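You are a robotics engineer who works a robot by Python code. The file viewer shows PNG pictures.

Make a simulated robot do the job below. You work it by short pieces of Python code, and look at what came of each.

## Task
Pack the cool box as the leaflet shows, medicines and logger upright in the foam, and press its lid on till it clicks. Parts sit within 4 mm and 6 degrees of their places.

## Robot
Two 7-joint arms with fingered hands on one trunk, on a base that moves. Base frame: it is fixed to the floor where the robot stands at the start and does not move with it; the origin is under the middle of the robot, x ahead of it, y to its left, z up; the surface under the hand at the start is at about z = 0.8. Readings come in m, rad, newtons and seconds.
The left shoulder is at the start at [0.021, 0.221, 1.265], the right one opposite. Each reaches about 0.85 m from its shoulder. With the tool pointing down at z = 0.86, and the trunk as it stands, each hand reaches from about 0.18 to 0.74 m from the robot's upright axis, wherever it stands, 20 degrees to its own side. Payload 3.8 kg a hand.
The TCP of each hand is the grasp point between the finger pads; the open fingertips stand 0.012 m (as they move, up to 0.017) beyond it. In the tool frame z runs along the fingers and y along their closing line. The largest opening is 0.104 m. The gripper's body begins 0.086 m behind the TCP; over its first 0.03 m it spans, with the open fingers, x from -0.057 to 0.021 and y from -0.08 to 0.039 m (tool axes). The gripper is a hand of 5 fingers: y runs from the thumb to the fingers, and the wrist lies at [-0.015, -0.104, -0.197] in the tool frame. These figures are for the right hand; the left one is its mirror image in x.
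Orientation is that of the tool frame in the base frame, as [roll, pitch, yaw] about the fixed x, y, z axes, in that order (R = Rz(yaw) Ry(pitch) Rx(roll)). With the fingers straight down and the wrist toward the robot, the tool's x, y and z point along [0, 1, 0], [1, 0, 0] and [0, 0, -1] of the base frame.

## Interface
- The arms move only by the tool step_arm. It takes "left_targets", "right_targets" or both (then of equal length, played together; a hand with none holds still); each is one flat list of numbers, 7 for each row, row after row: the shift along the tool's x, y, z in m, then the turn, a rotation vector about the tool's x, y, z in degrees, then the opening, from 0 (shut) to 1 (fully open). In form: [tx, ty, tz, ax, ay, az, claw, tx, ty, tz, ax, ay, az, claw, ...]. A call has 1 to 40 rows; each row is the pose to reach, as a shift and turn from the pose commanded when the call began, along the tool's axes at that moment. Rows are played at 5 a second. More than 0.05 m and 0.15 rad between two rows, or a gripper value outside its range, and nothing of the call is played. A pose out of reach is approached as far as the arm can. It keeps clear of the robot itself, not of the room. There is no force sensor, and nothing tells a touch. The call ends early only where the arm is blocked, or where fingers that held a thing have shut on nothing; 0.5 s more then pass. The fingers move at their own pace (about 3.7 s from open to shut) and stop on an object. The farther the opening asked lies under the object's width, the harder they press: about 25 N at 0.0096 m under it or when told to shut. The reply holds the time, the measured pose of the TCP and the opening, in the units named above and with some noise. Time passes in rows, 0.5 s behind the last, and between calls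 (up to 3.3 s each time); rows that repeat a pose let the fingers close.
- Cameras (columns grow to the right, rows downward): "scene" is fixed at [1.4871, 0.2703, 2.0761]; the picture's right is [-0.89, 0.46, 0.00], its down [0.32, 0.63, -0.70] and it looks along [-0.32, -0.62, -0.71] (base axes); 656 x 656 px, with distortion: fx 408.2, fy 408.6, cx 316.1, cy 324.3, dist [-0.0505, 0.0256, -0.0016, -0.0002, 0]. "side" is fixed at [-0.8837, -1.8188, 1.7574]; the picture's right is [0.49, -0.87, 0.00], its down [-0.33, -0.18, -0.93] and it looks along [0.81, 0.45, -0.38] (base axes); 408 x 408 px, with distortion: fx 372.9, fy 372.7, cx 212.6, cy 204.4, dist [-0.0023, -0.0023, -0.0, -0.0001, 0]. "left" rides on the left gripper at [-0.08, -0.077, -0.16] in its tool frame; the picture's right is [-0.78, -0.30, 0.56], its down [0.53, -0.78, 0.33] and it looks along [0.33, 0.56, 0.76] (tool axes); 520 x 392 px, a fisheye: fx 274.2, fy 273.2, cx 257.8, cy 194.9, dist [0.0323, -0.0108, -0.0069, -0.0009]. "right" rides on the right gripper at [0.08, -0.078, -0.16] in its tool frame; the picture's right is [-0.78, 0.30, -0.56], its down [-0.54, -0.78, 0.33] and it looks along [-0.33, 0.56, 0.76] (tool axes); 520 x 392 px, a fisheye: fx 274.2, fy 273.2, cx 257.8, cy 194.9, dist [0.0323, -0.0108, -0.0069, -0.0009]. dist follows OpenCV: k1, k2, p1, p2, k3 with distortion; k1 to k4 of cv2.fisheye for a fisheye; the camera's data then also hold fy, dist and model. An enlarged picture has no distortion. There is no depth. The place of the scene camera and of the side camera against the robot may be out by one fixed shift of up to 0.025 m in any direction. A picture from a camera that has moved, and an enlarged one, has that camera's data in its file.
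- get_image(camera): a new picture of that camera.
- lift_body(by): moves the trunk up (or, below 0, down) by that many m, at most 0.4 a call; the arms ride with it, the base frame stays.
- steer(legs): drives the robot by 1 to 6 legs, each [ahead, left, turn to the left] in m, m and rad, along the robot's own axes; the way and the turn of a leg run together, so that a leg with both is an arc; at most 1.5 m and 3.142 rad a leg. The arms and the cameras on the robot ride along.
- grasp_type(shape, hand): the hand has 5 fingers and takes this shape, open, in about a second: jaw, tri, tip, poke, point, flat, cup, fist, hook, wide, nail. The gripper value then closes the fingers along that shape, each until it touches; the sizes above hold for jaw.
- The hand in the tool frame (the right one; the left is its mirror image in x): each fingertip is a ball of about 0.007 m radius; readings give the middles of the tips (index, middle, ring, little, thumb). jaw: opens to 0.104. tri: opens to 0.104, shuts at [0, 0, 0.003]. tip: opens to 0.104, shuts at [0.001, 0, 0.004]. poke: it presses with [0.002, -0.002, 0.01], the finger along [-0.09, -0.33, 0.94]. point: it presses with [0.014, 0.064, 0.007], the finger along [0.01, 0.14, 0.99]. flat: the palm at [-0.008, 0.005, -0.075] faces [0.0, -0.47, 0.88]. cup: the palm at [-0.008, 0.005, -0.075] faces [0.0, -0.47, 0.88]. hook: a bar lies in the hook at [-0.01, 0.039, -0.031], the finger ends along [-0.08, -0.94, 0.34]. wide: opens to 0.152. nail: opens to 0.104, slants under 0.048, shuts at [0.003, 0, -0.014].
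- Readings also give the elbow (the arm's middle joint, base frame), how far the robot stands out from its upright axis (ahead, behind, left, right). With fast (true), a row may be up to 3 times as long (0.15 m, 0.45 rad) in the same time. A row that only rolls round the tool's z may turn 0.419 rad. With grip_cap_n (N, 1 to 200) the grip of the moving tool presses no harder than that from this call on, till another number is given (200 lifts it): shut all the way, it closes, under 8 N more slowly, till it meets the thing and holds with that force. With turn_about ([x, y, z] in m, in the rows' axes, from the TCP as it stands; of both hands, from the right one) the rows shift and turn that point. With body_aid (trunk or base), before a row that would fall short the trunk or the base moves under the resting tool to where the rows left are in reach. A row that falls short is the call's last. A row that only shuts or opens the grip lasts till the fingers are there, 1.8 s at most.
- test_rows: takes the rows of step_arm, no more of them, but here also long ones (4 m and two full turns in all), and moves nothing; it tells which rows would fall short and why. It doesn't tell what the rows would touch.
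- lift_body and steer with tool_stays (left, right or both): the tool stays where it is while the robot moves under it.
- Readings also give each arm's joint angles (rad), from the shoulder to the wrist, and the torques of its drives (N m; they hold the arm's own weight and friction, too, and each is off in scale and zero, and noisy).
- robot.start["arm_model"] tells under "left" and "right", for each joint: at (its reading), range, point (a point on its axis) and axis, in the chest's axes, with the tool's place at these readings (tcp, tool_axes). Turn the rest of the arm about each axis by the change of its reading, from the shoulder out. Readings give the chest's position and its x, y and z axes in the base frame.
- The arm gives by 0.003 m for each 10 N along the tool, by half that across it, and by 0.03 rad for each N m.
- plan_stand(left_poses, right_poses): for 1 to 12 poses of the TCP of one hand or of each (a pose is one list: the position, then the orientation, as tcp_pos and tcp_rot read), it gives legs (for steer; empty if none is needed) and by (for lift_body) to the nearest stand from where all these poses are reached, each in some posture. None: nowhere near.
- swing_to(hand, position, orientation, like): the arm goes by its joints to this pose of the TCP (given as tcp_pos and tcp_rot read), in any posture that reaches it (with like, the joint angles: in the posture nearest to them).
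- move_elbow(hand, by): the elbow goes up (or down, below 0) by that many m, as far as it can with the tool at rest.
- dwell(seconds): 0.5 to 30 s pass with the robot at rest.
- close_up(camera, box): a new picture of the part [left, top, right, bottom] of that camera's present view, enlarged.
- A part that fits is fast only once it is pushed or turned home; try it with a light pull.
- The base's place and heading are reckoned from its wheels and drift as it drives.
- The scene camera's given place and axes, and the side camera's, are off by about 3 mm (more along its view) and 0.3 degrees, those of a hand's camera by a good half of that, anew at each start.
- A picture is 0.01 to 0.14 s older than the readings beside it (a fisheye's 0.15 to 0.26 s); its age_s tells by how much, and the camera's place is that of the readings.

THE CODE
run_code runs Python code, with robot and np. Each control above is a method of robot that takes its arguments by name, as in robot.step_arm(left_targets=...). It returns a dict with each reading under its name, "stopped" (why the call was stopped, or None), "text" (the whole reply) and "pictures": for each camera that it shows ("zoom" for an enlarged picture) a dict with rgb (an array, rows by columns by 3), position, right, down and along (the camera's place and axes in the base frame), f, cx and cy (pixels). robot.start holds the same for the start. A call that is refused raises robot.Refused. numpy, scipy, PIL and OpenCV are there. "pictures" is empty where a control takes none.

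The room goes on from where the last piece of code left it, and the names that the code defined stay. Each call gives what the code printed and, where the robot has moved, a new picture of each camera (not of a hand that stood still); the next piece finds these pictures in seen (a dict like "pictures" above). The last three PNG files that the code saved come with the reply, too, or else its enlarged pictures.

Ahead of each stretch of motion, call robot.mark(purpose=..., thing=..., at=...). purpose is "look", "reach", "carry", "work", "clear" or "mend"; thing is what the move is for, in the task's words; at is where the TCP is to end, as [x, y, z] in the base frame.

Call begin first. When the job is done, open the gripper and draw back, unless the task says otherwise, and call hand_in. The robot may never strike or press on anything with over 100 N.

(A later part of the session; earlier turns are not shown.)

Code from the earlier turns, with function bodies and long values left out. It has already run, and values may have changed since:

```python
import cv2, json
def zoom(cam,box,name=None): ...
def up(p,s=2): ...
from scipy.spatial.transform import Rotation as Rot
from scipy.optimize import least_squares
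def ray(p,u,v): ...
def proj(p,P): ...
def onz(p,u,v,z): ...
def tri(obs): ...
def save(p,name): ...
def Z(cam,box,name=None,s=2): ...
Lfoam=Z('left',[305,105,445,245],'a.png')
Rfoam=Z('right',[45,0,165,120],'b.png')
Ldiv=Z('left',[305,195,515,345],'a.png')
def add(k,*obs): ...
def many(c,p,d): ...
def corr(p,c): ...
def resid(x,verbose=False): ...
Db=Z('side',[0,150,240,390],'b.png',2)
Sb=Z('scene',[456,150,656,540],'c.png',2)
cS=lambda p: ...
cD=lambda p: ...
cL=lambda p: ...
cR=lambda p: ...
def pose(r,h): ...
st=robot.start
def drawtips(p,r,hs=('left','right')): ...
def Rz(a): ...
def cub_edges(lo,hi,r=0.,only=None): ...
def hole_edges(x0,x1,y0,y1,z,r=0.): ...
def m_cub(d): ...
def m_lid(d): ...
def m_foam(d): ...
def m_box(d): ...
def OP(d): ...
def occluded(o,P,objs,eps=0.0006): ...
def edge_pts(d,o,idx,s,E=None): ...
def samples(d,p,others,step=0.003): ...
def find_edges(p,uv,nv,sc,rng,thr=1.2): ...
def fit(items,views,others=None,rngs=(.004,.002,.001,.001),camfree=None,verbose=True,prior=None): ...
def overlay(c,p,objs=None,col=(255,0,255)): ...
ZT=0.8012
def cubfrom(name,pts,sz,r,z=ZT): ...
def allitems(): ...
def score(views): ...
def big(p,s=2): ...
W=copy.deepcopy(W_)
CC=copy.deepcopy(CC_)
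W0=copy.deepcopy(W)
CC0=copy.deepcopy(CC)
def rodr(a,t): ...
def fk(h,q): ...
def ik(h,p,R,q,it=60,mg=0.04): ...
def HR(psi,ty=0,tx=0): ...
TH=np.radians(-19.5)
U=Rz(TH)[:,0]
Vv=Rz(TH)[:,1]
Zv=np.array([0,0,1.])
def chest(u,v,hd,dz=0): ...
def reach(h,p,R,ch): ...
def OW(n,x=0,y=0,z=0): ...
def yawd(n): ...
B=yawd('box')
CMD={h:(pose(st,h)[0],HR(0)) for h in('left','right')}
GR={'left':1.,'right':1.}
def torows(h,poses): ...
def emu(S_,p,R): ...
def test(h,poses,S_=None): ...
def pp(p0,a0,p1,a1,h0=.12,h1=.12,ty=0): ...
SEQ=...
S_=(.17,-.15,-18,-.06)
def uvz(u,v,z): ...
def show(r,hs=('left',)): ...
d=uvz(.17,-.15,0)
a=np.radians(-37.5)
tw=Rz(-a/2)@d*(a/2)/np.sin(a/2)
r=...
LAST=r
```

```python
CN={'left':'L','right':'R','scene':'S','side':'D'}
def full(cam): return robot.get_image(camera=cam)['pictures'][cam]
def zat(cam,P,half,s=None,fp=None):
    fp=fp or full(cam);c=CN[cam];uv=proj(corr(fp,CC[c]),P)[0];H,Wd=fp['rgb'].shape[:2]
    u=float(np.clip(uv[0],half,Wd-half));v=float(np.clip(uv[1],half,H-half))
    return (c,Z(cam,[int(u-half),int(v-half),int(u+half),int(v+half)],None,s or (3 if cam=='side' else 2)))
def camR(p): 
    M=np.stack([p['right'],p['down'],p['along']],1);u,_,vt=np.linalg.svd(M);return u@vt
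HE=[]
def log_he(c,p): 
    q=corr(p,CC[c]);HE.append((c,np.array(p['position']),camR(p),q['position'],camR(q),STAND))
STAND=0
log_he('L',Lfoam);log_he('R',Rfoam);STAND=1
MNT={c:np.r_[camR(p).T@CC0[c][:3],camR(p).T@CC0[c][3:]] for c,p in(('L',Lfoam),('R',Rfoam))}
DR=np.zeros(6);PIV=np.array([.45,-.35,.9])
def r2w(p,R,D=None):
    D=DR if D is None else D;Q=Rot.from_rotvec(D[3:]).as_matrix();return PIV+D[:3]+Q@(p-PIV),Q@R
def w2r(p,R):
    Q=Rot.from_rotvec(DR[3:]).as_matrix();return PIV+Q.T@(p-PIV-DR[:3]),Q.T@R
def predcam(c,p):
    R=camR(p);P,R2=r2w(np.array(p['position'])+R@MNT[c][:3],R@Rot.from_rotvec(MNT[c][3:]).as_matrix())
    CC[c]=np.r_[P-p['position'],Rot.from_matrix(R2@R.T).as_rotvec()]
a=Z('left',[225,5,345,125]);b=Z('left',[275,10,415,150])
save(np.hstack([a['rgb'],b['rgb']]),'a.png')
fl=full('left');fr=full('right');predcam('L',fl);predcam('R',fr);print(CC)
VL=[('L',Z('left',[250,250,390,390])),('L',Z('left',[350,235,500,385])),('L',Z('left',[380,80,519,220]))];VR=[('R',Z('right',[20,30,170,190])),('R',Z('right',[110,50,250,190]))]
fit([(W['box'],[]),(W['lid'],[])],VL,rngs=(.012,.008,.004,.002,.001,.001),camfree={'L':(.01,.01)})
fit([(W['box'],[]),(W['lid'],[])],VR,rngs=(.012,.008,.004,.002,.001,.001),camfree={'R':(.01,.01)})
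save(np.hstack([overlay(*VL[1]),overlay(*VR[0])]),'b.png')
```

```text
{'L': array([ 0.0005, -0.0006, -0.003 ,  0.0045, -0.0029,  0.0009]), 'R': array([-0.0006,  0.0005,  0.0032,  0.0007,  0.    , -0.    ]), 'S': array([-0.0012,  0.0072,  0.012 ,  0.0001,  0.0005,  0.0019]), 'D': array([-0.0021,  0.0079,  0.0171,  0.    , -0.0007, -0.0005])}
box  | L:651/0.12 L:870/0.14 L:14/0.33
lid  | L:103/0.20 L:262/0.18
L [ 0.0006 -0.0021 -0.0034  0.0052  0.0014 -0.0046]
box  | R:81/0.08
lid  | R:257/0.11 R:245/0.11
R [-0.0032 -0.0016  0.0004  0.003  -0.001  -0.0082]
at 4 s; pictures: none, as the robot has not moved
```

View /workdir/runs/start0/a.png

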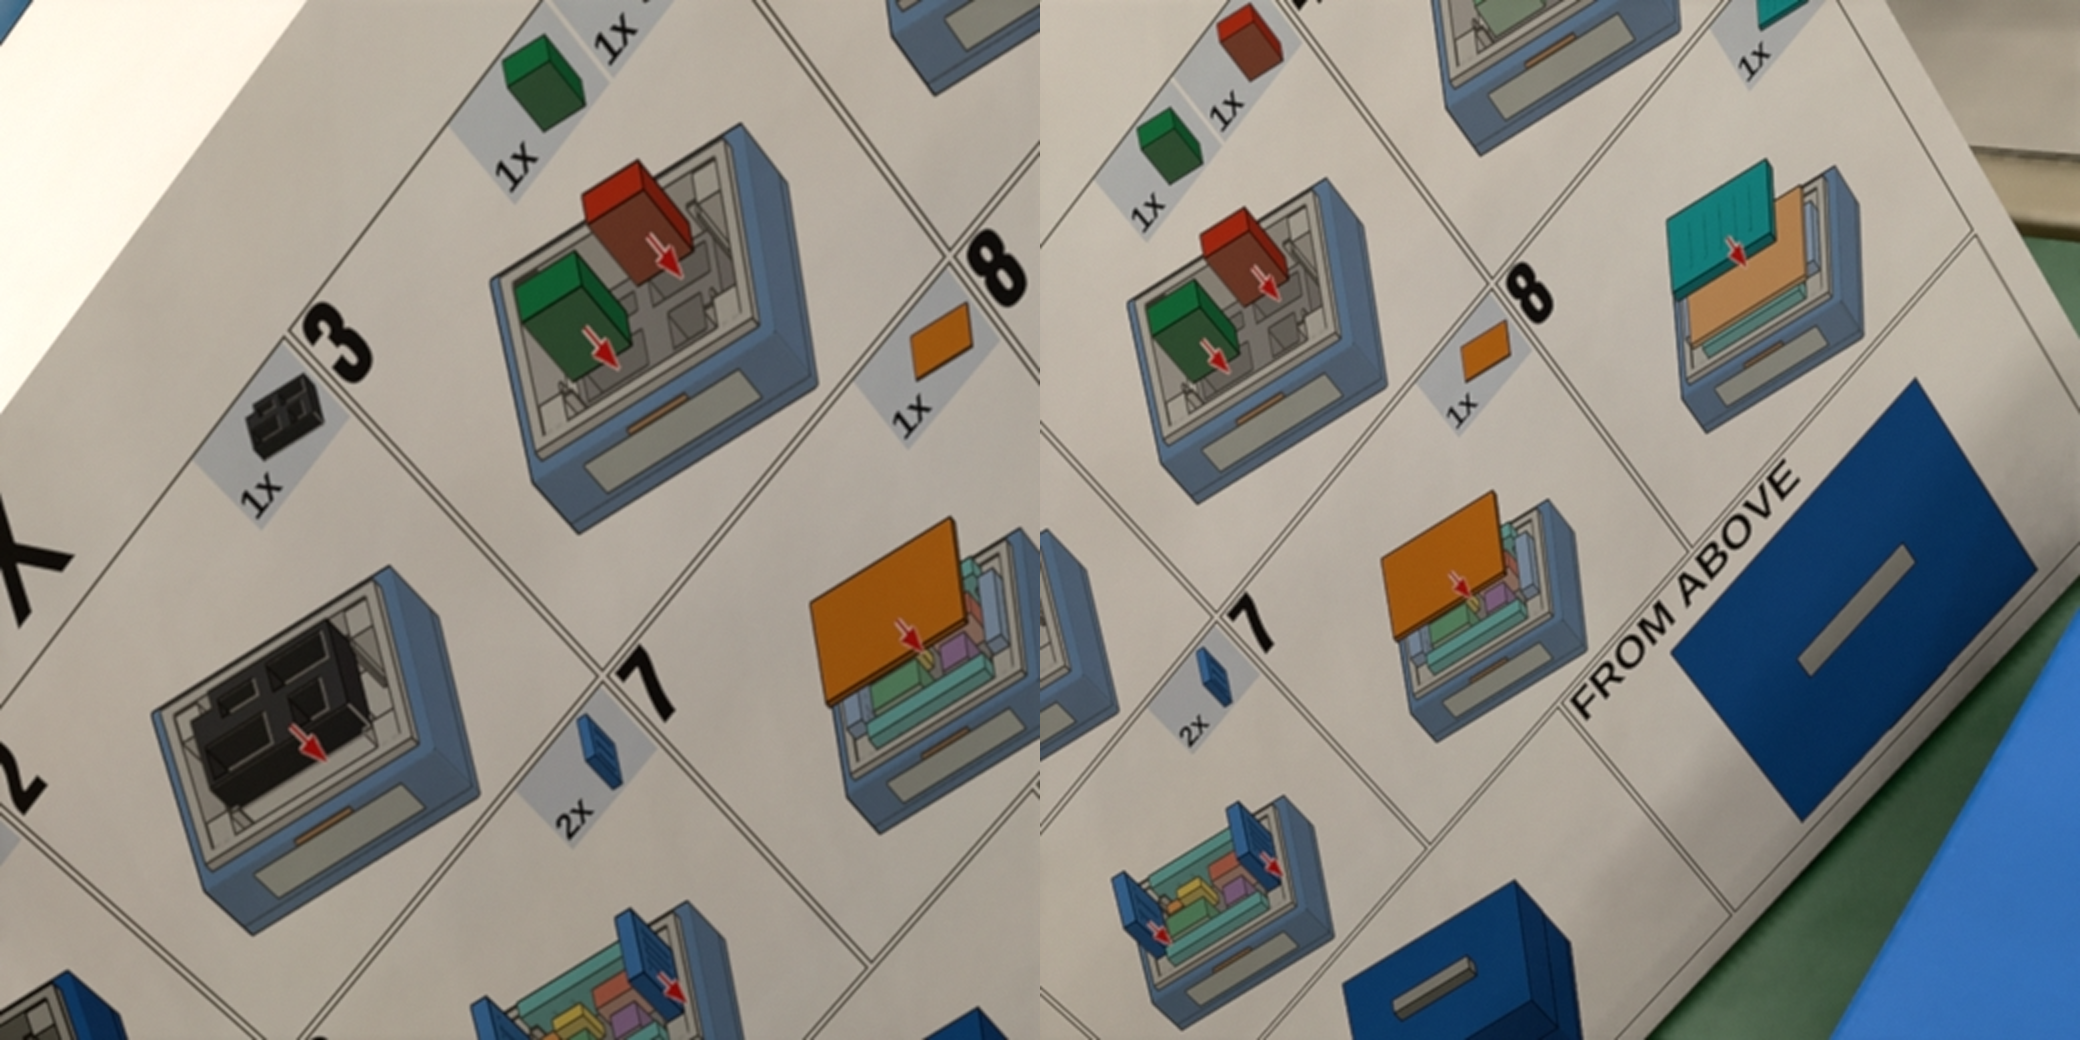

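View /workdir/runs/start0/b.png

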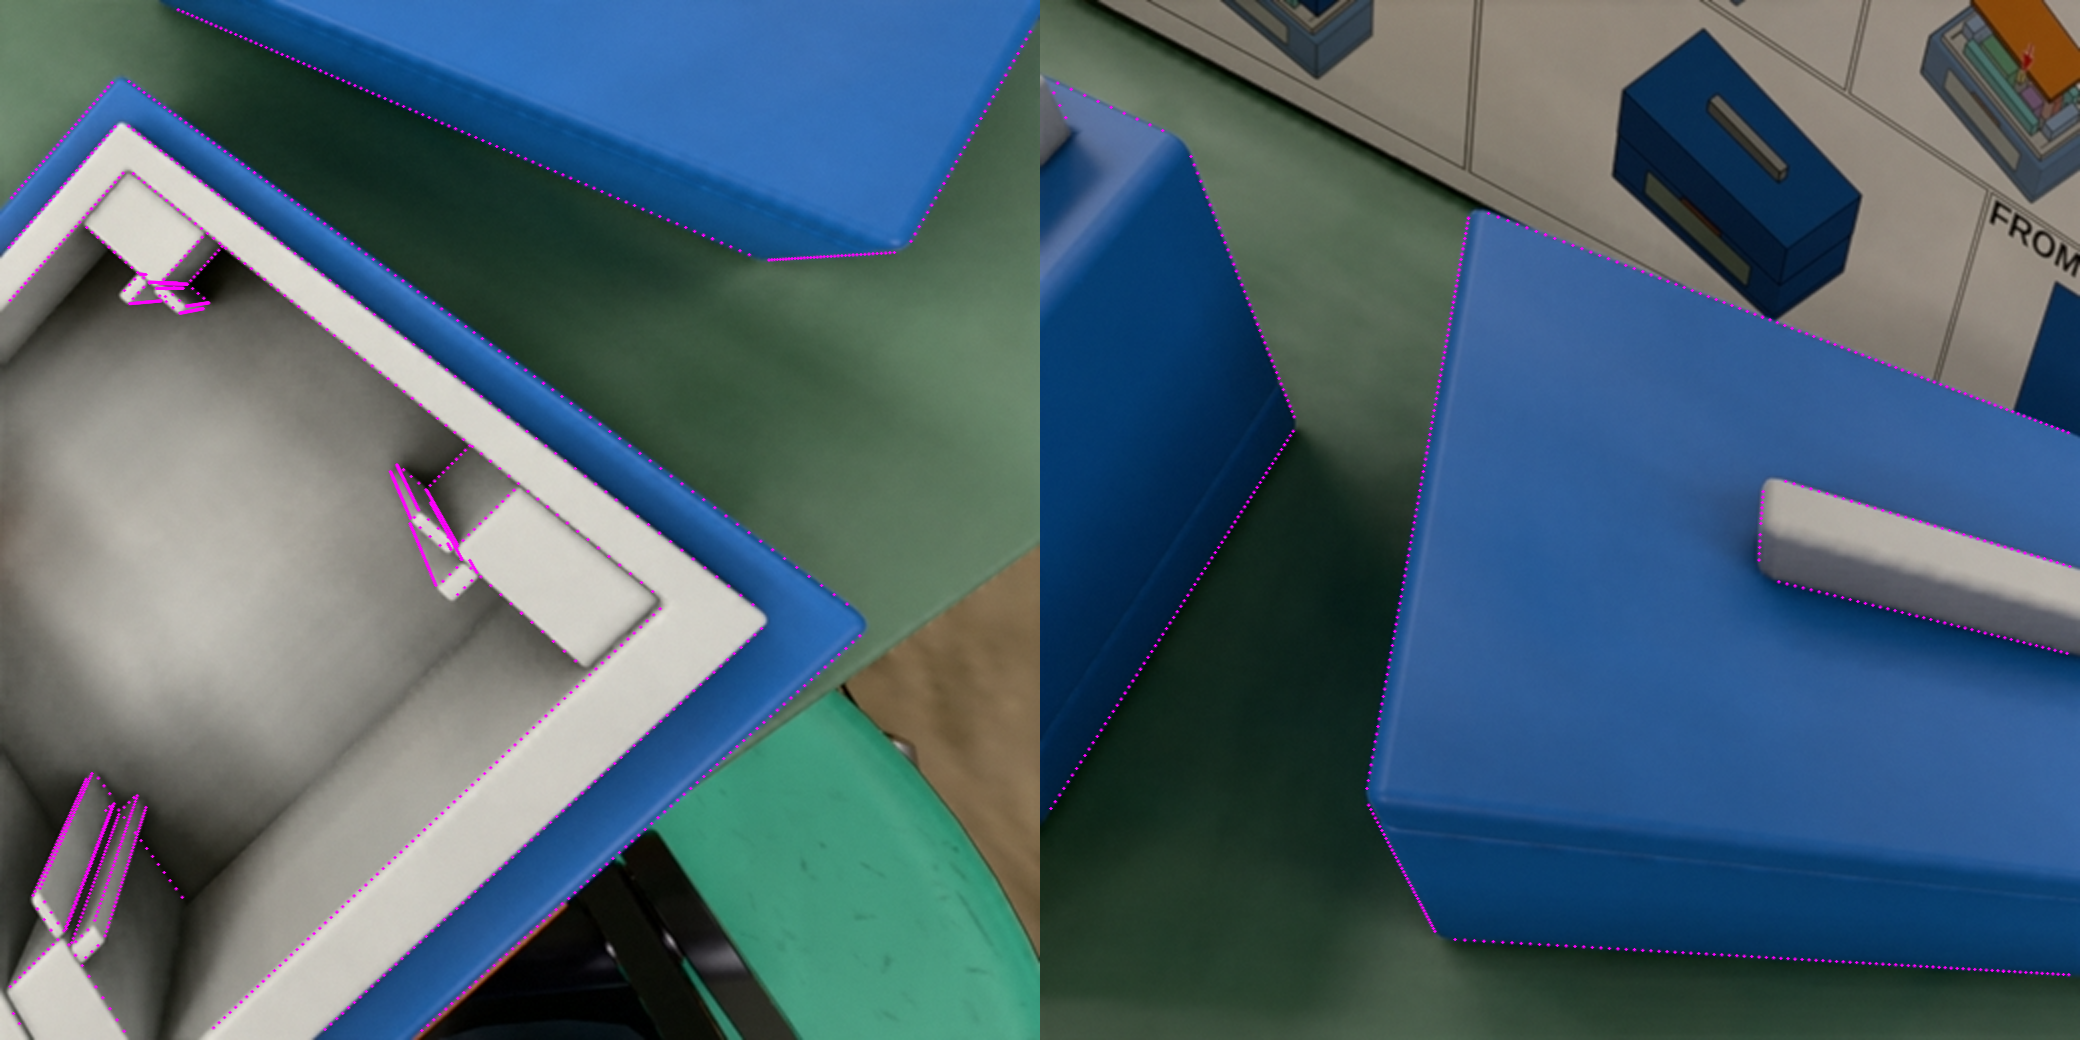

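```python
leafA,leafB=a,b;leafCC=CC['L'].copy()
log_he('L',fl);log_he('R',fr)
def solve_he(verbose=True):
    global DR
    def res(x):
        M={'L':x[:6],'R':x[6:12]};D0=x[12:18];D1=D0+np.array([x[18],x[19],0,0,0,x[20]]);out=[]
        for c,pg,Rg,pw,Rw,s in HE:
            P,R=r2w(pg+Rg@M[c][:3],Rg@Rot.from_rotvec(M[c][3:]).as_matrix(),D1 if s else D0)
            out+=list((P-pw)/.0007)+list(Rot.from_matrix(R@Rw.T).as_rotvec()/.002)
        return np.r_[out,x/np.array(([.002]*3+[.003]*3)*2+[.004]*3+[.004]*3+[.01,.01,.02])]
    s=least_squares(res,np.zeros(21),x_scale=.001);x=s.x
    MNT['L']=x[:6];MNT['R']=x[6:12];DR=x[12:18]+np.array([x[18],x[19],0,0,0,x[20]])
    if verbose: print('DR',DR,'MNT',MNT);print((s.fun[:-21].reshape(-1,6)*[.7,.7,.7,2,2,2]).round(1)[-4:])
solve_he()
def sync(h):
    def tips(v):
        r=robot.test_rows(**{h+'_targets':[*map(float,v),0,0,0,GR[h]]})
        return np.array([x for k,x in r.items() if k.startswith(h+' fingertips')][0]).mean(0)
    T=[(tips(3*e),tips(-3*e)) for e in np.eye(3)]
    M=np.stack([(a-b)/6 for a,b in T],1);u,_,vt=np.linalg.svd(M);R=u@vt
    p=np.mean(T,axis=(0,1))-R@np.array(LAST[h+'_fingertips']).mean(0)
    return p,R
for h in('left','right'): CMD[h]=sync(h)
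show(LAST,('left','right'))
from scipy.spatial.transform import Slerp
def plan(h,keys,sm=.5,w=.68):
    """keys: (p,R,g,speed) in world; returns dense (t,p,quat,g) in robot frame"""
    P=[CMD[h][0]];Rs=[CMD[h][1]];G=[GR[h]];T=[0.]
    for p,R,g,v in keys:
        p,R=w2r(np.array(p),R);g=G[-1] if g is None else g
        T.append(T[-1]+max(np.linalg.norm(p-P[-1])/v,Rot.from_matrix(R@Rs[-1].T).magnitude()/w,abs(g-G[-1])*3.7,.02));P.append(p);Rs.append(R);G.append(g)
    return np.array(T),np.array(P),Slerp(T,Rot.from_matrix(Rs)),np.array(G),sm
def sample(pl,n):
    T,P,S,G,sm=pl;out=[];k=np.linspace(-.5,.5,21)*sm
    for t in np.linspace(-sm/2,T[-1]+sm/2,n+1)[1:]:
        tt=np.clip(t+k,0,T[-1]);out.append((np.array([np.interp(tt,T,P[:,i]).mean() for i in range(3)]),S(tt).mean().as_matrix(),float(np.clip(np.interp(tt,T,G).mean(),0,1))))
    return out
def go(sm=.5,dry=False,quiet=False,**kw):
    global LAST
    ex={k:kw.pop(k) for k in list(kw) if k not in('left','right')}
    pls={h:plan(h,k,sm) for h,k in kw.items()};n=max(int(np.ceil((pl[0][-1]+sm)*5-1e-6)) for pl in pls.values());rows={h:sample(pl,n) for h,pl in pls.items()}
    sub=sorted(set(np.linspace(0,n-1,min(n,40)).round().astype(int)))
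    t=robot.test_rows(**{h+'_targets':torows(h,[rs[i] for i in sub]) for h,rs in rows.items()})['text']
    ok=t.startswith('every row is in reach')
    if dry or not ok:
        print(n,'rows:',[l for l in t.split('\n') if 'fingertips' not in l])
        if dry: return ok
        raise RuntimeError('not in reach')
    for i in range(0,n,40):
        r=robot.step_arm(**{h+'_targets':torows(h,rs[i:i+40]) for h,rs in rows.items()},**ex);LAST=r
        for h,rs in rows.items(): CMD[h]=rs[i:i+40][-1][:2];GR[h]=rs[i:i+40][-1][2]
        if r['stopped']:
            print(r['text']);show(r,tuple(rows))
            for h in rows: CMD[h]=sync(h)
            raise RuntimeError('stopped')
    if not quiet: show(r,tuple(rows));print('  elbow',[r[h+'_elbow'] for h in rows],'chest z',r['chest position'][2])
    return r
def grip(h,wd,n=1,full_=.104,**ex):
    global LAST
    g=float(np.clip(wd/full_,0,1));r=robot.step_arm(**{h+'_targets':[0,0,0,0,0,0,g]*n},**ex);GR[h]=g;LAST=r;show(r,(h,));return r
def cur(h): return r2w(*CMD[h])
pg=OW('foam',0,-.004,.034);Rg=HR(yawd('foam'))
robot.mark(purpose='reach',thing='foam',at=pg.tolist())
r=go(left=[(uvz(.66,-.08,1.02),HR(-23),1,.2),(pg+.075*Zv,Rg,1,.17)],sm=.8)
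```

```text
DR [ 0.0004 -0.0024 -0.0003  0.003  -0.0005 -0.0062] MNT {'L': array([ 0.0006,  0.0007,  0.0028, -0.0021, -0.0005,  0.0004]), 'R': array([ 0.0017, -0.    , -0.0022, -0.0009,  0.0009,  0.    ])}
[[-0.   0.6  0.6 -1.2  0.6  0.1]
 [ 0.  -0.7 -1.1  1.6 -0.7 -0.8]
 [-0.5 -0.5 -0.3 -0.3 -1.4 -0.5]
 [ 0.5  0.6  0.8 -0.6  1.2  1.2]]
Traceback (most recent call last):
  File "code18", line 24, in <module>
    for h in('left','right'): CMD[h]=sync(h)
                                     ~~~~^^^
  File "code18", line 20, in sync
    T=[(tips(3*e),tips(-3*e)) for e in np.eye(3)]
        ~~~~^^^^^
  File "code18", line 18, in tips
    r=robot.test_rows(**{h+'_targets':[*map(float,v),0,0,0,GR[h]]})
Refused: 3.0 is not a number from -1.5 to 1.5
at 4 s; pictures: none, as the robot has not moved
```

```python
def sync(h):
    def tips(v):
        r=robot.test_rows(**{h+'_targets':[*map(float,v),0,0,0,GR[h]]})
        return np.array([x for k,x in r.items() if k.startswith(h+' fingertips')][0]).mean(0)
    T=[(tips(1.4*e),tips(-1.4*e)) for e in np.eye(3)]
    M=np.stack([(a-b)/2.8 for a,b in T],1);u,_,vt=np.linalg.svd(M);R=u@vt
    p=np.mean(T,axis=(0,1))-R@np.array(LAST[h+'_fingertips']).mean(0)
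    return p,R
for h in('left','right'):
    CMD[h]=sync(h);assert np.linalg.norm(CMD[h][0]-pose(LAST,h)[0])<.005,(CMD[h],)
show(LAST,('left','right'))
from scipy.spatial.transform import Slerp
def plan(h,keys,sm=.5,w=.68):
    P=[CMD[h][0]];Rs=[CMD[h][1]];G=[GR[h]];T=[0.]
    for p,R,g,v in keys:
        p,R=w2r(np.array(p),R);g=G[-1] if g is None else g
        T.append(T[-1]+max(np.linalg.norm(p-P[-1])/v,Rot.from_matrix(R@Rs[-1].T).magnitude()/w,abs(g-G[-1])*3.7,.02));P.append(p);Rs.append(R);G.append(g)
    return np.array(T),np.array(P),Slerp(T,Rot.from_matrix(Rs)),np.array(G),sm
def sample(pl,n):
    T,P,S,G,sm=pl;out=[];k=np.linspace(-.5,.5,21)*sm
    for t in np.linspace(-sm/2,T[-1]+sm/2,n+1)[1:]:
        tt=np.clip(t+k,0,T[-1]);out.append((np.array([np.interp(tt,T,P[:,i]).mean() for i in range(3)]),S(tt).mean().as_matrix(),float(np.clip(np.interp(tt,T,G).mean(),0,1))))
    return out
def go(sm=.5,dry=False,quiet=False,**kw):
    global LAST
    ex={k:kw.pop(k) for k in list(kw) if k not in('left','right')}
    pls={h:plan(h,k,sm) for h,k in kw.items()};n=max(int(np.ceil((pl[0][-1]+sm)*5-1e-6)) for pl in pls.values());rows={h:sample(pl,n) for h,pl in pls.items()}
    sub=sorted(set(np.linspace(0,n-1,min(n,40)).round().astype(int)))
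    t=robot.test_rows(**{h+'_targets':torows(h,[rs[i] for i in sub]) for h,rs in rows.items()})['text']
    ok=t.startswith('every row is in reach')
    if dry or not ok:
        print(n,'rows:',[l for l in t.split('\n') if 'fingertips' not in l])
        if dry: return ok
        raise RuntimeError('not in reach')
    for i in range(0,n,40):
        r=robot.step_arm(**{h+'_targets':torows(h,rs[i:i+40]) for h,rs in rows.items()},**ex);LAST=r
        for h,rs in rows.items(): CMD[h]=rs[i:i+40][-1][:2];GR[h]=rs[i:i+40][-1][2]
        if r['stopped']:
            print(r['text']);show(r,tuple(rows))
            for h in rows: CMD[h]=sync(h)
            raise RuntimeError('stopped')
    if not quiet: show(r,tuple(rows));print('  elbow',[r[h+'_elbow'] for h in rows],'chest z',r['chest position'][2])
    return r
def grip(h,wd,n=1,full_=.104,**ex):
    global LAST
    g=float(np.clip(wd/full_,0,1));r=robot.step_arm(**{h+'_targets':[0,0,0,0,0,0,g]*n},**ex);GR[h]=g;LAST=r;show(r,(h,));return r
def cur(h): return r2w(*CMD[h])
pg=OW('foam',0,-.004,.034);Rg=HR(yawd('foam'))
robot.mark(purpose='reach',thing='foam',at=pg.tolist())
r=go(left=[(uvz(.66,-.08,1.02),HR(-23),1,.2),(pg+.075*Zv,Rg,1,.17)],sm=.8)
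```

```text
t 3.9 stopped None
left pos [ 0.4635 -0.5412  1.0596] err mm [1.  0.1 0.8] rot err deg [ 0.06  0.18 -0.02] w 0.1035
  q [1.203, 0.094, -0.962, 1.735, 0.464, -1.911, 1.058] tau [16.65, -0.1, 4.55, 2.42, -0.77, 0.53, 0.17]
  tips [[-5.2, 58.0, 3.0], [11.0, 59.6, 3.9], [28.1, 60.2, -0.1], [42.8, 56.8, -19.2], [0.4, -59.1, 1.8]]
right pos [ 0.1272 -0.7916  0.9945] err mm [0.6 1.1 0.3] rot err deg [-0.09  0.04  0.03] w 0.1033
  q [0.058, 2.566, -0.75, 2.149, 0.7, 0.182, 1.546] tau [5.58, 8.87, 2.89, -4.53, 0.16, 0.02, 0.01]
  tips [[5.6, 58.1, 2.7], [-10.5, 58.8, 3.8], [-29.0, 58.5, 0.1], [-43.5, 56.5, -18.8], [-0.8, -58.9, 1.8]]
t 7.5 stopped None
left pos [ 0.6153 -0.1743  0.9107] err mm [ 1.6 -0.3  0.8] rot err deg [-0.1   0.22 -0.17] w 0.1036
  q [0.394, 1.646, -0.679, 2.386, 0.679, -1.052, 1.396] tau [8.43, 10.86, 5.85, 0.48, -0.63, 0.3, 0.1]
  tips [[-5.2, 58.0, 3.0], [11.0, 59.6, 3.9], [28.1, 60.2, -0.1], [42.8, 56.8, -19.2], [0.4, -59.1, 1.8]]
  elbow [[0.4538, 0.1807, 1.2119]] chest z 1.2058
at 8 s; pictures: scene, left, side
```

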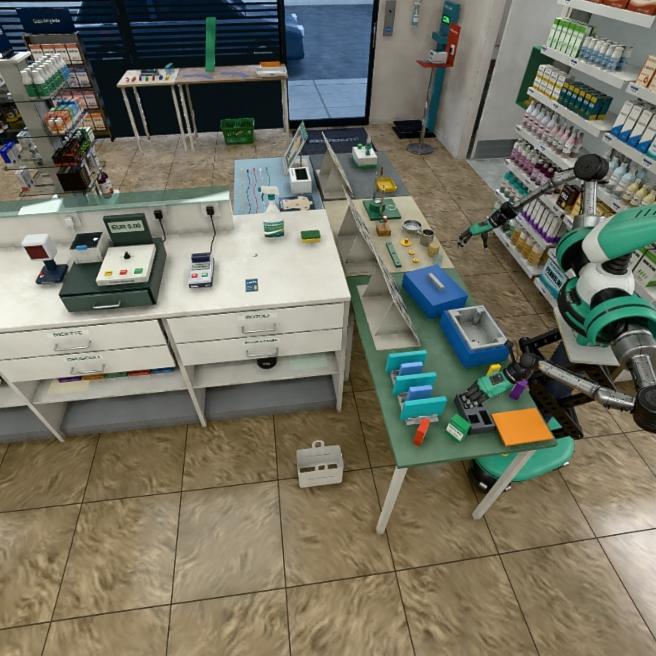

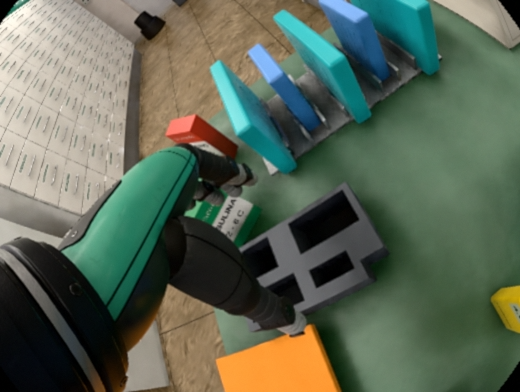

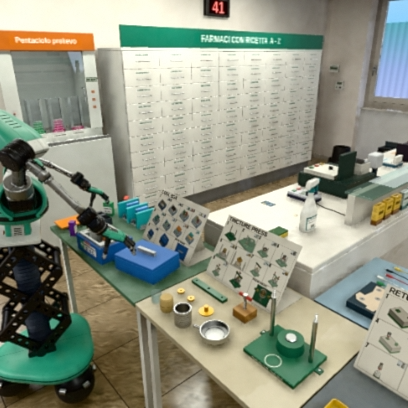

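```python
def handballs(h):
    t,R=r2w(*pose(LAST,h));s=1 if h=='right' else -1;tips=np.array(LAST[h+'_fingertips']);Bs=[]
    def seg(a,b,r0,r1,n):
        for k in np.linspace(0,1,n): Bs.append((t+R@(np.array(a)*(1-k)+np.array(b)*k),r0*(1-k)+r1*k))
    for i,x in enumerate((.012,-.012,-.03,-.048)):
        mid=np.array([(s*x+tips[i,0])/2,.022+.55*tips[i,1],tips[i,2]-.04])
        seg(tips[i],mid,.010,.014,6);seg(mid,[s*x,.025,-.09],.014,.016,5)
    seg(tips[4],[0,-.06,-.10],.0105,.021,12)
    for x in(0,-.035): seg([s*x,.015,-.09],[s*x,-.06,-.13],.028,.034,4)
    seg([-s*.015,-.07,-.15],[-s*.015,-.104,-.197],.04,.04,3)
    el=r2w(np.array(LAST[h+'_elbow']),np.eye(3))[0];seg([-s*.015,-.104,-.197],R.T@(el-t),.03,.045,12)
    return Bs
def masked(V):
    Bs=handballs('left')+handballs('right')
    for c,p in V: p['balls']=Bs
    return V
TC={'L':[],'R':[]}
def locate(h,V,names,rngs=(.005,.003,.0015,.001,.001),log=True):
    c=CN[h];fit([(W[n],[]) for n in names],[v for v in V if v[0]==c],rngs=rngs,camfree={c:(.002,.005)})
    p=[v for v in V if v[0]==c][0][1]
    if log:
        log_he(c,p);solve_he(False);t,R=pose(LAST,h);TC[c].append((R.T@(p['position']-t),R.T@camR(p)))
    tw,Rw=vtool(h,p);pc,Rc=cur(h)
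    print(h,'seen-commanded mm',((tw-pc)*1000).round(1),'deg',Rot.from_matrix(Rw@Rc.T).as_rotvec(degrees=True).round(2))
    return tw,Rw
def vtool(h,p):
    c=CN[h];q=corr(p,CC[c]);tc=np.mean([a for a,b in TC[c]],0);Rc=Rot.from_matrix([b for a,b in TC[c]]).mean().as_matrix()
    tc=tc+Rc@MNT[c][:3];Rc=Rc@Rot.from_rotvec(MNT[c][3:]).as_matrix();R=camR(q)@Rc.T
    return q['position']-R@tc,R
for h,p in(('left',Lfoam),('right',Rfoam)):
    t,R=pose(st,h);TC[CN[h]].append((R.T@(p['position']-t),R.T@camR(p)))
def sheet(V,name='a.png',objs=None,size=760,ov=True):
    ims=[cv2.resize(overlay(c,p,objs) if ov else p['rgb'],(size,size),interpolation=cv2.INTER_AREA) for c,p in V]
    if len(ims)>2:
        if len(ims)%2: ims.append(ims[0]*0)
        save(np.vstack([np.hstack(ims[i:i+2]) for i in range(0,len(ims),2)]),name)
    else: save(np.hstack(ims),name)
fl=full('left');predcam('L',fl)
V=masked([('L',Z('left',[245,175,395,325])),('L',Z('left',[200,30,360,190])),('L',Z('left',[320,0,460,140])),('L',Z('left',[210,260,350,391]))])
locate('left',V,['foam','div','t1','b1','t2','b2','t3']);print(DR,MNT,TC['L'])
sheet([V[0],zat('scene',pg+.05*Zv,40)])
```

```text
foam  | L:337/0.08 L:13/0.10 L:110/0.07
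div  | L:7/0.11 L:56/0.11
t1  | L:152/0.07
b1  | L:114/0.11
t2  | L:131/0.06 L:84/0.07
b2  | L:32/0.22 L:113/0.12
t3  | L:107/0.22
L [ 0.0001 -0.0048 -0.0006  0.0044  0.0012 -0.0065]
left seen-commanded mm [ 0.9 -0.8  1.6] deg [-0.19  0.23 -0.27]
[ 0.0008 -0.0039  0.      0.0031 -0.0006 -0.0056] {'L': array([ 0.0009,  0.0018,  0.0017, -0.0017,  0.0001,  0.001 ]), 'R': array([ 0.0006,  0.0008, -0.003 , -0.0012,  0.0011,  0.0003])} [(array([-0.0813, -0.0781, -0.1617]), array([[-0.7764,  0.5334,  0.3358],
       [-0.294 , -0.7777,  0.5556],
       [ 0.5575,  0.3326,  0.7606]])), (array([-0.0793, -0.0786, -0.1608]), array([[-0.7771,  0.534 ,  0.3331],
       [-0.2944, -0.7762,  0.5575],
       [ 0.5563,  0.3352,  0.7604]]))]
at 8 s; pictures: a.png
```

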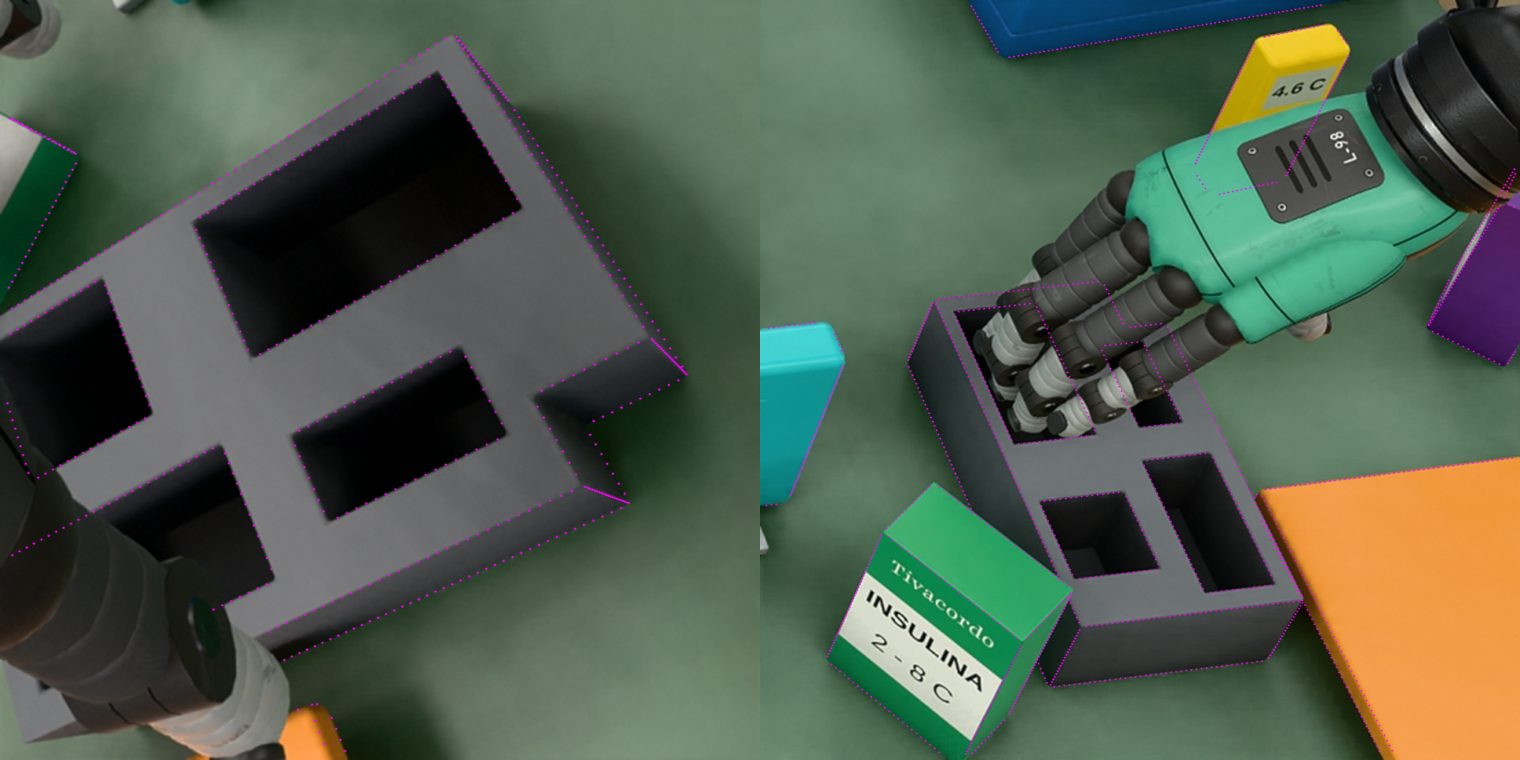

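```python
r=go(left=[(pg-np.array([.0009,-.0008,.001]),Rg,None,.09)])
r=grip('left',.0785,2,grip_cap_n=20)
fl=full('left');predcam('L',fl)
V=masked([('L',Z('left',[240,180,420,360])),('L',Z('left',[200,0,360,160])),('L',Z('left',[320,0,460,140])),('L',Z('left',[190,260,330,391])),zat('scene',pg,45)])
locate('left',V,['div','t1','b1','t2','b2','t3'])
P6=['x','y','z','yaw','ex','ey']
fit([(W['foam'],P6)],V)
sheet([V[0],V[-1]])
```

```text
t 9.4 stopped None
left pos [ 0.6121 -0.1714  0.8335] err mm [-0.3  0.6 -0. ] rot err deg [-0.1   0.22 -0.14] w 0.1036
  q [0.286, 1.487, -0.778, 2.265, 0.419, -1.005, 1.457] tau [8.63, 10.6, 5.15, 2.08, -0.62, 0.15, 0.05]
  tips [[-6.0, 58.2, 2.8], [11.0, 59.6, 3.9], [28.1, 60.2, -0.1], [42.8, 56.8, -19.2], [0.4, -59.1, 1.8]]
  elbow [[0.4599, 0.1729, 1.1621]] chest z 1.2058
t 10.7 stopped None
left pos [ 0.6122 -0.1715  0.8335] err mm [-0.2  0.5 -0. ] rot err deg [-0.1   0.22 -0.14] w 0.0818
  q [0.288, 1.487, -0.778, 2.265, 0.419, -1.005, 1.456] tau [8.97, 10.96, 5.38, 2.53, -0.68, 0.09, 0.1]
  tips [[-6.6, 48.5, 4.3], [10.6, 48.5, 3.7], [27.9, 47.5, 0.2], [42.6, 45.3, -12.4], [-0.9, -48.8, 2.8]]
div  | L:19/0.06 L:27/0.07
t1  | L:98/0.10
b1  | L:114/0.11
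t2  | L:62/0.07 L:42/0.10
b2  | L:8/0.18 L:36/0.08
t3  | L:25/0.13
L [ 0.0003 -0.0038 -0.0016  0.0018  0.001  -0.0055]
left seen-commanded mm [ 0.3 -0.4 -0.2] deg [-0.18  0.27 -0.21]
foam x=616.8(0.3) y=-171.5(0.3) z=799.1(0.3) yaw=-18.0(0.3) ex=-2.0(0.6) ey=0.8(0.3) | L:56/0.23 L:4/1.71 L:28/0.18 S:79/0.32
at 11 s; pictures: scene, left, side, a.png
```

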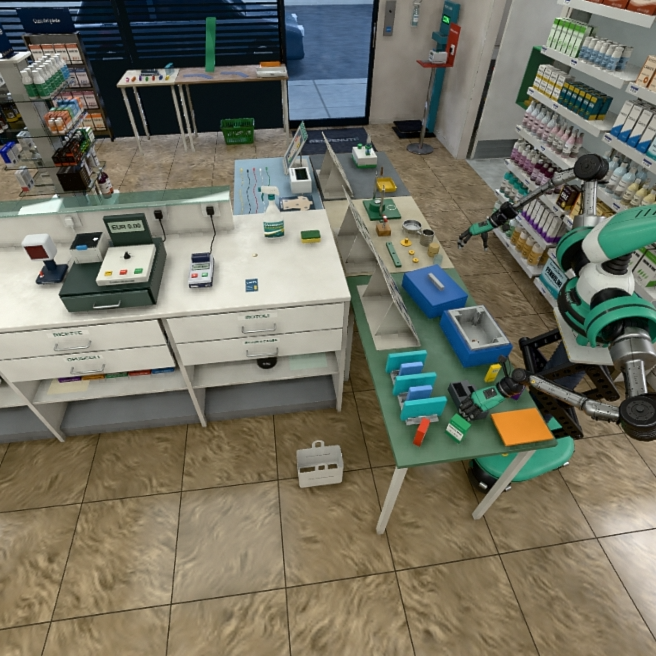

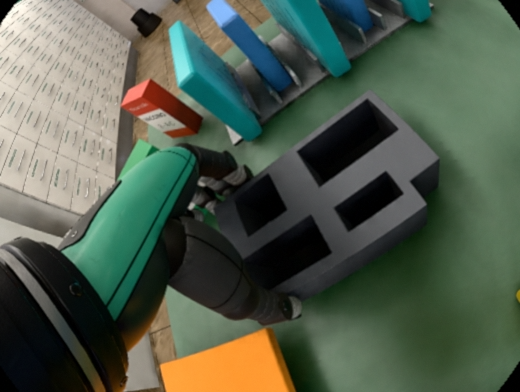

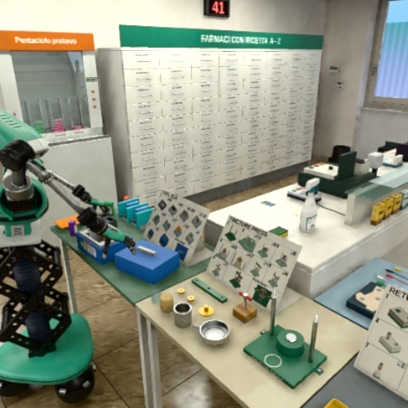

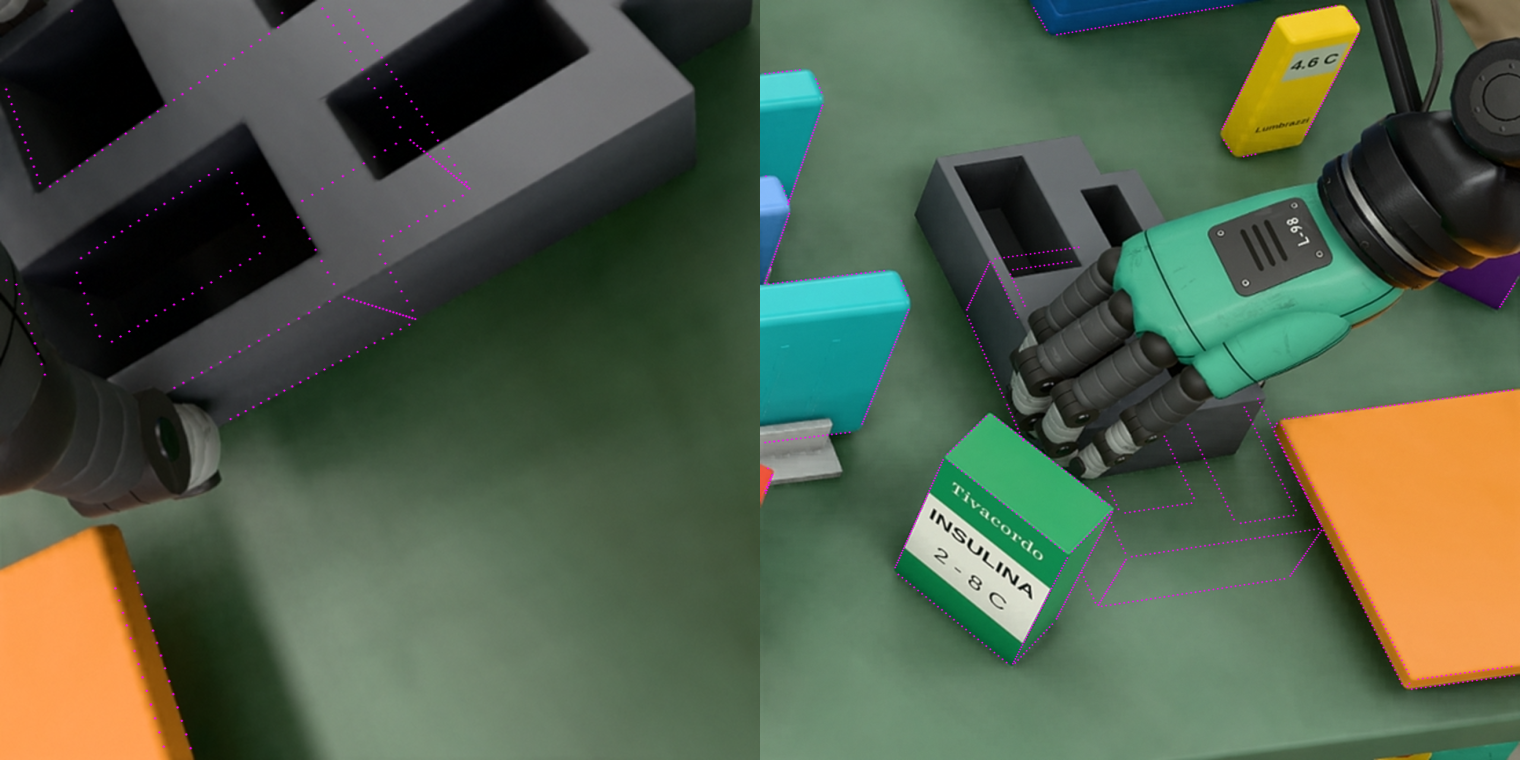

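```python
W['foam'].update({k:W0['foam'][k] for k in P6})
c=onz(corr(fl,CC['L']),370,91,.845);d=c-OW('foam',.0433,-.073,.044);print(d,d@U,d@Vv)
W['foam']['x']+=d[0];W['foam']['y']+=d[1]
V+=masked([('L',Z('left',[290,80,450,240]))])
fit([(W['foam'],['x','y','yaw'])],V);fit([(W['foam'],P6)],V)
tw,Rw=vtool('left',V[0][1]);t,R=OP(W['foam'])
for q in LAST['left_fingertips']: print((R.T@(tw+Rw@np.array(q)-t)*1000).round(1))
sheet([V[-1],('L',Z('left',[175,150,275,250])),zat('scene',pg+.04*U,18),zat('side',pg,18)])
```

```text
[-0.0137 -0.0499 -0.0002] 0.0037602406030667183 -0.05159152468431718
foam x=599.6(0.0) y=-225.5(0.0) yaw=-16.7(0.1) | L:190/0.09 L:61/0.16 L:59/0.21 L:45/0.11 S:217/0.16 L:212/0.16
foam x=599.8(0.1) y=-225.3(0.1) z=801.4(0.1) yaw=-16.6(0.1) ex=0.4(0.1) ey=-0.3(0.1) | L:191/0.09 L:61/0.15 L:59/0.20 L:44/0.05 S:219/0.14 L:212/0.14
[48.3 41.3 27.7]
[49.2 58.5 28.1]
[49.2 75.9 31.3]
[47.9 90.8 43.8]
[-48.5  52.2  29.7]
at 11 s; pictures: a.png
```

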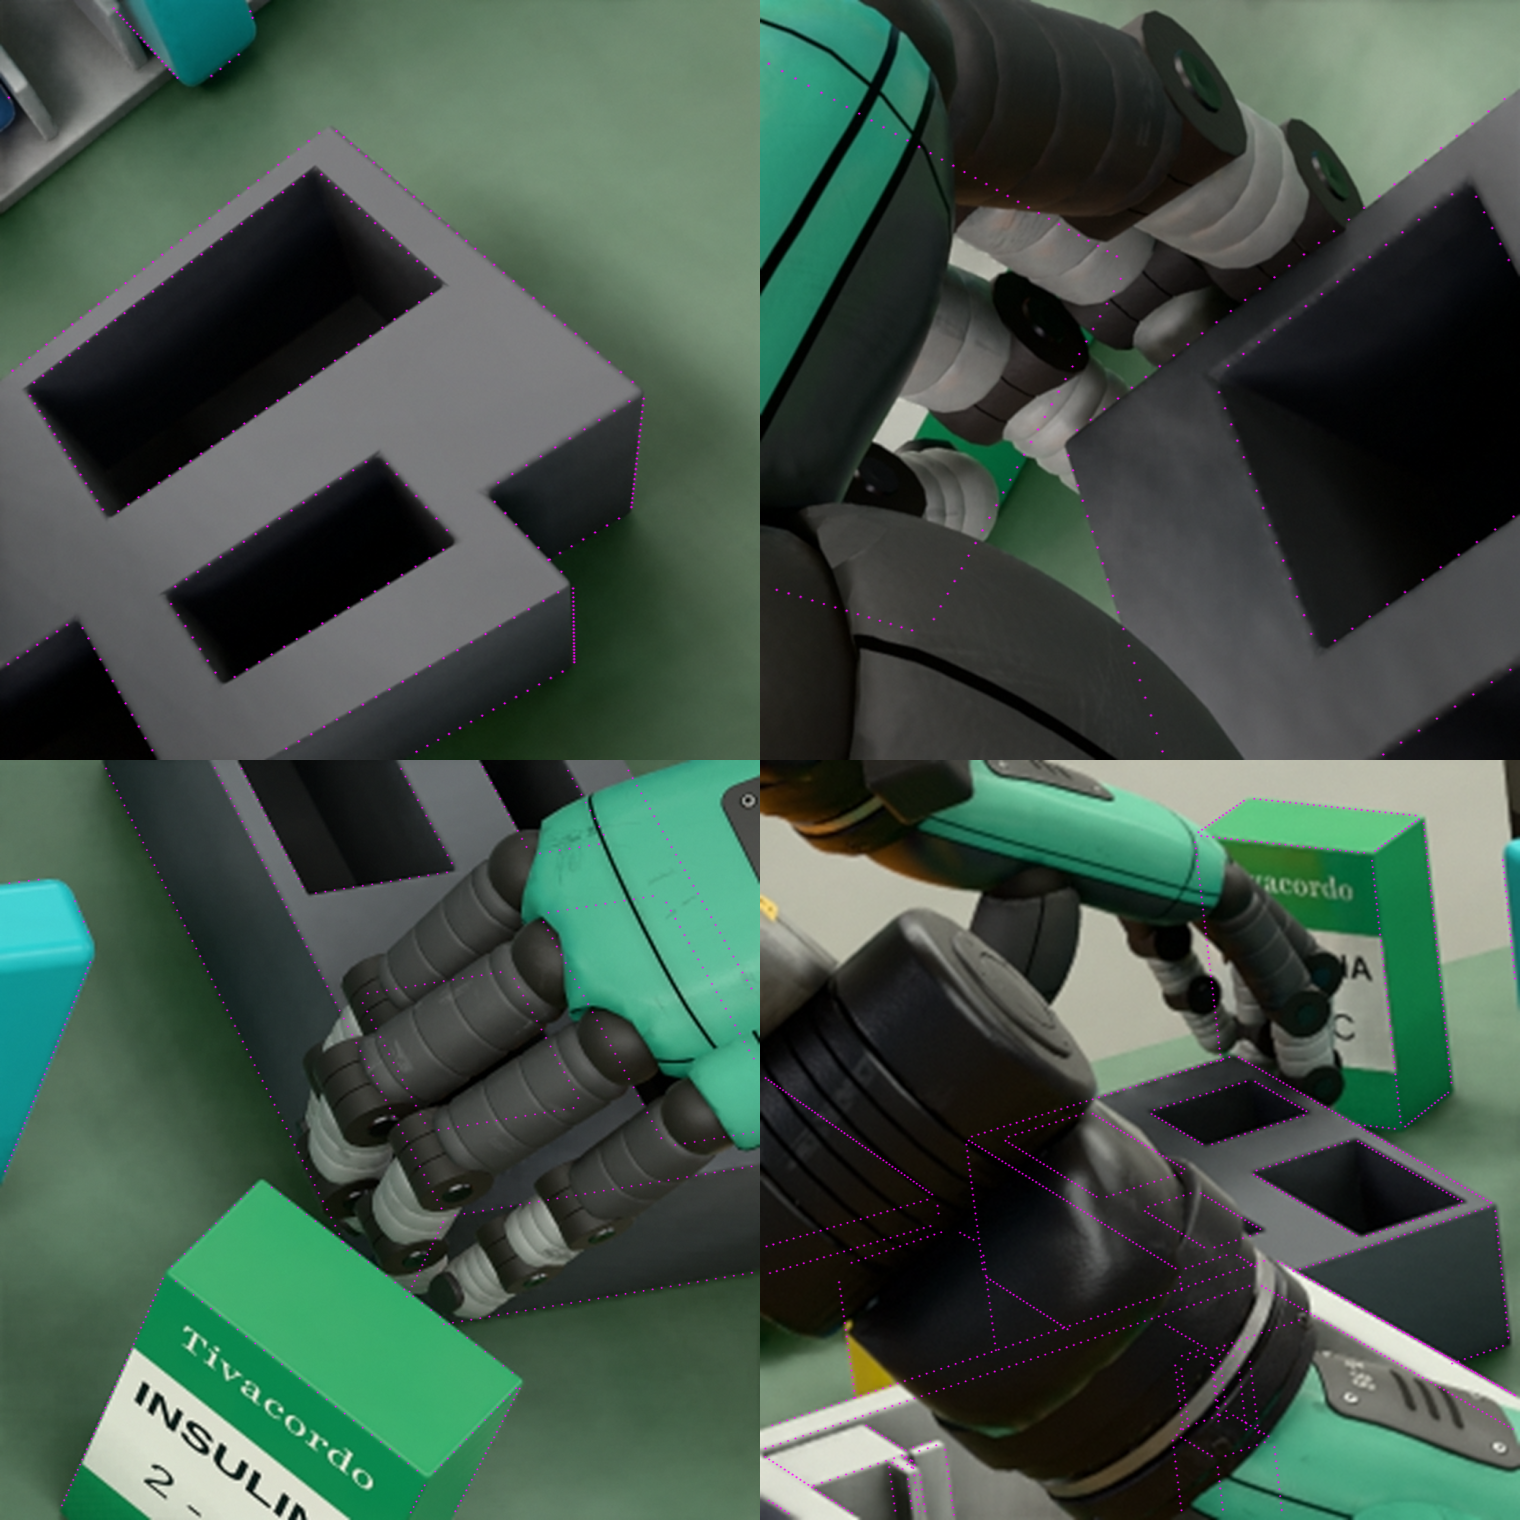

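```python
W['foam'].update(z=ZT,ex=0.,ey=0.)
pg=OW('foam',0,-.002,.036);Rg=HR(yawd('foam'))
robot.mark(purpose='mend',thing='foam',at=pg.tolist())
r=grip('left',.098,1)
p,R=cur('left')
r=go(left=[(p+.035*Zv,R,1,.1),(pg+.04*Zv,Rg,1,.1)],sm=.4)
r=robot.grasp_type(shape='tri',hand='left');LAST=r;GR['left']=1.;show(r)
fl=full('left');predcam('L',fl)
V=masked([('L',Z('left',[225,165,395,335])),('L',Z('left',[180,0,340,160])),('L',Z('left',[280,0,420,140])),zat('scene',pg,45)])
locate('left',V,['t1','b1','t2','b2','t3'])
fit([(W['foam'],['x','y','yaw'])],V)
sheet([V[0],V[-1],('L',Z('left',[140,130,320,340])),zat('side',pg+.06*Zv,22)],ov=False)
```

```text
t 12.0 stopped None
left pos [ 0.6122 -0.1716  0.8337] err mm [-0.2  0.4  0.2] rot err deg [-0.1   0.22 -0.14] w 0.0976
  q [0.288, 1.487, -0.778, 2.267, 0.419, -1.007, 1.457] tau [8.35, 10.12, 4.73, 1.83, -0.6, 0.21, 0.14]
  tips [[-6.1, 57.2, 2.9], [11.8, 56.8, 4.7], [27.6, 56.6, 0.0], [42.2, 52.5, -16.8], [0.3, -56.4, 1.7]]
t 13.9 stopped None
left pos [ 0.5982 -0.221   0.8767] err mm [ 0.3  1.4 -0. ] rot err deg [-0.17  0.04 -0.06] w 0.103
  q [0.408, 1.288, -0.721, 2.323, 0.478, -1.319, 1.382] tau [8.86, 9.78, 5.73, 2.36, -0.76, 0.28, 0.14]
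  tips [[-5.8, 57.8, 3.2], [10.7, 58.9, 3.8], [26.4, 59.2, 0.2], [43.3, 57.3, -18.8], [-0.3, -60.2, 2.0]]
  elbow [[0.4697, 0.1477, 1.1179]] chest z 1.2058
t 14.8 stopped None
left pos [ 0.5984 -0.2213  0.8759] err mm [ 0.5  1.1 -0.8] rot err deg [-0.21  0.11 -0.23] w 0.1029
  q [0.407, 1.29, -0.721, 2.323, 0.478, -1.318, 1.384] tau [10.69, 8.71, 5.96, 2.51, -0.66, 0.26, 0.09]
  tips [[-8.0, 55.8, 4.1], [9.0, 58.8, 5.0], [24.3, -6.7, -52.1], [35.9, -9.8, -57.4], [0.6, -60.1, 1.8]]
t1  | L:70/0.06
b1  | L:108/0.12 L:5/0.41
t2  | L:158/0.11 L:76/0.10
b2  | L:88/0.14 L:114/0.14
t3  | L:21/0.05 L:95/0.21
L [-0.0004 -0.0022 -0.0023  0.0052 -0.0009 -0.0084]
left seen-commanded mm [ 0.4  1.1 -0.5] deg [-0.11  0.03 -0.24]
foam x=598.8(0.0) y=-225.0(0.1) yaw=-16.0(0.1) | L:320/0.15 S:324/0.11
at 15 s; pictures: scene, left, side, a.png
```

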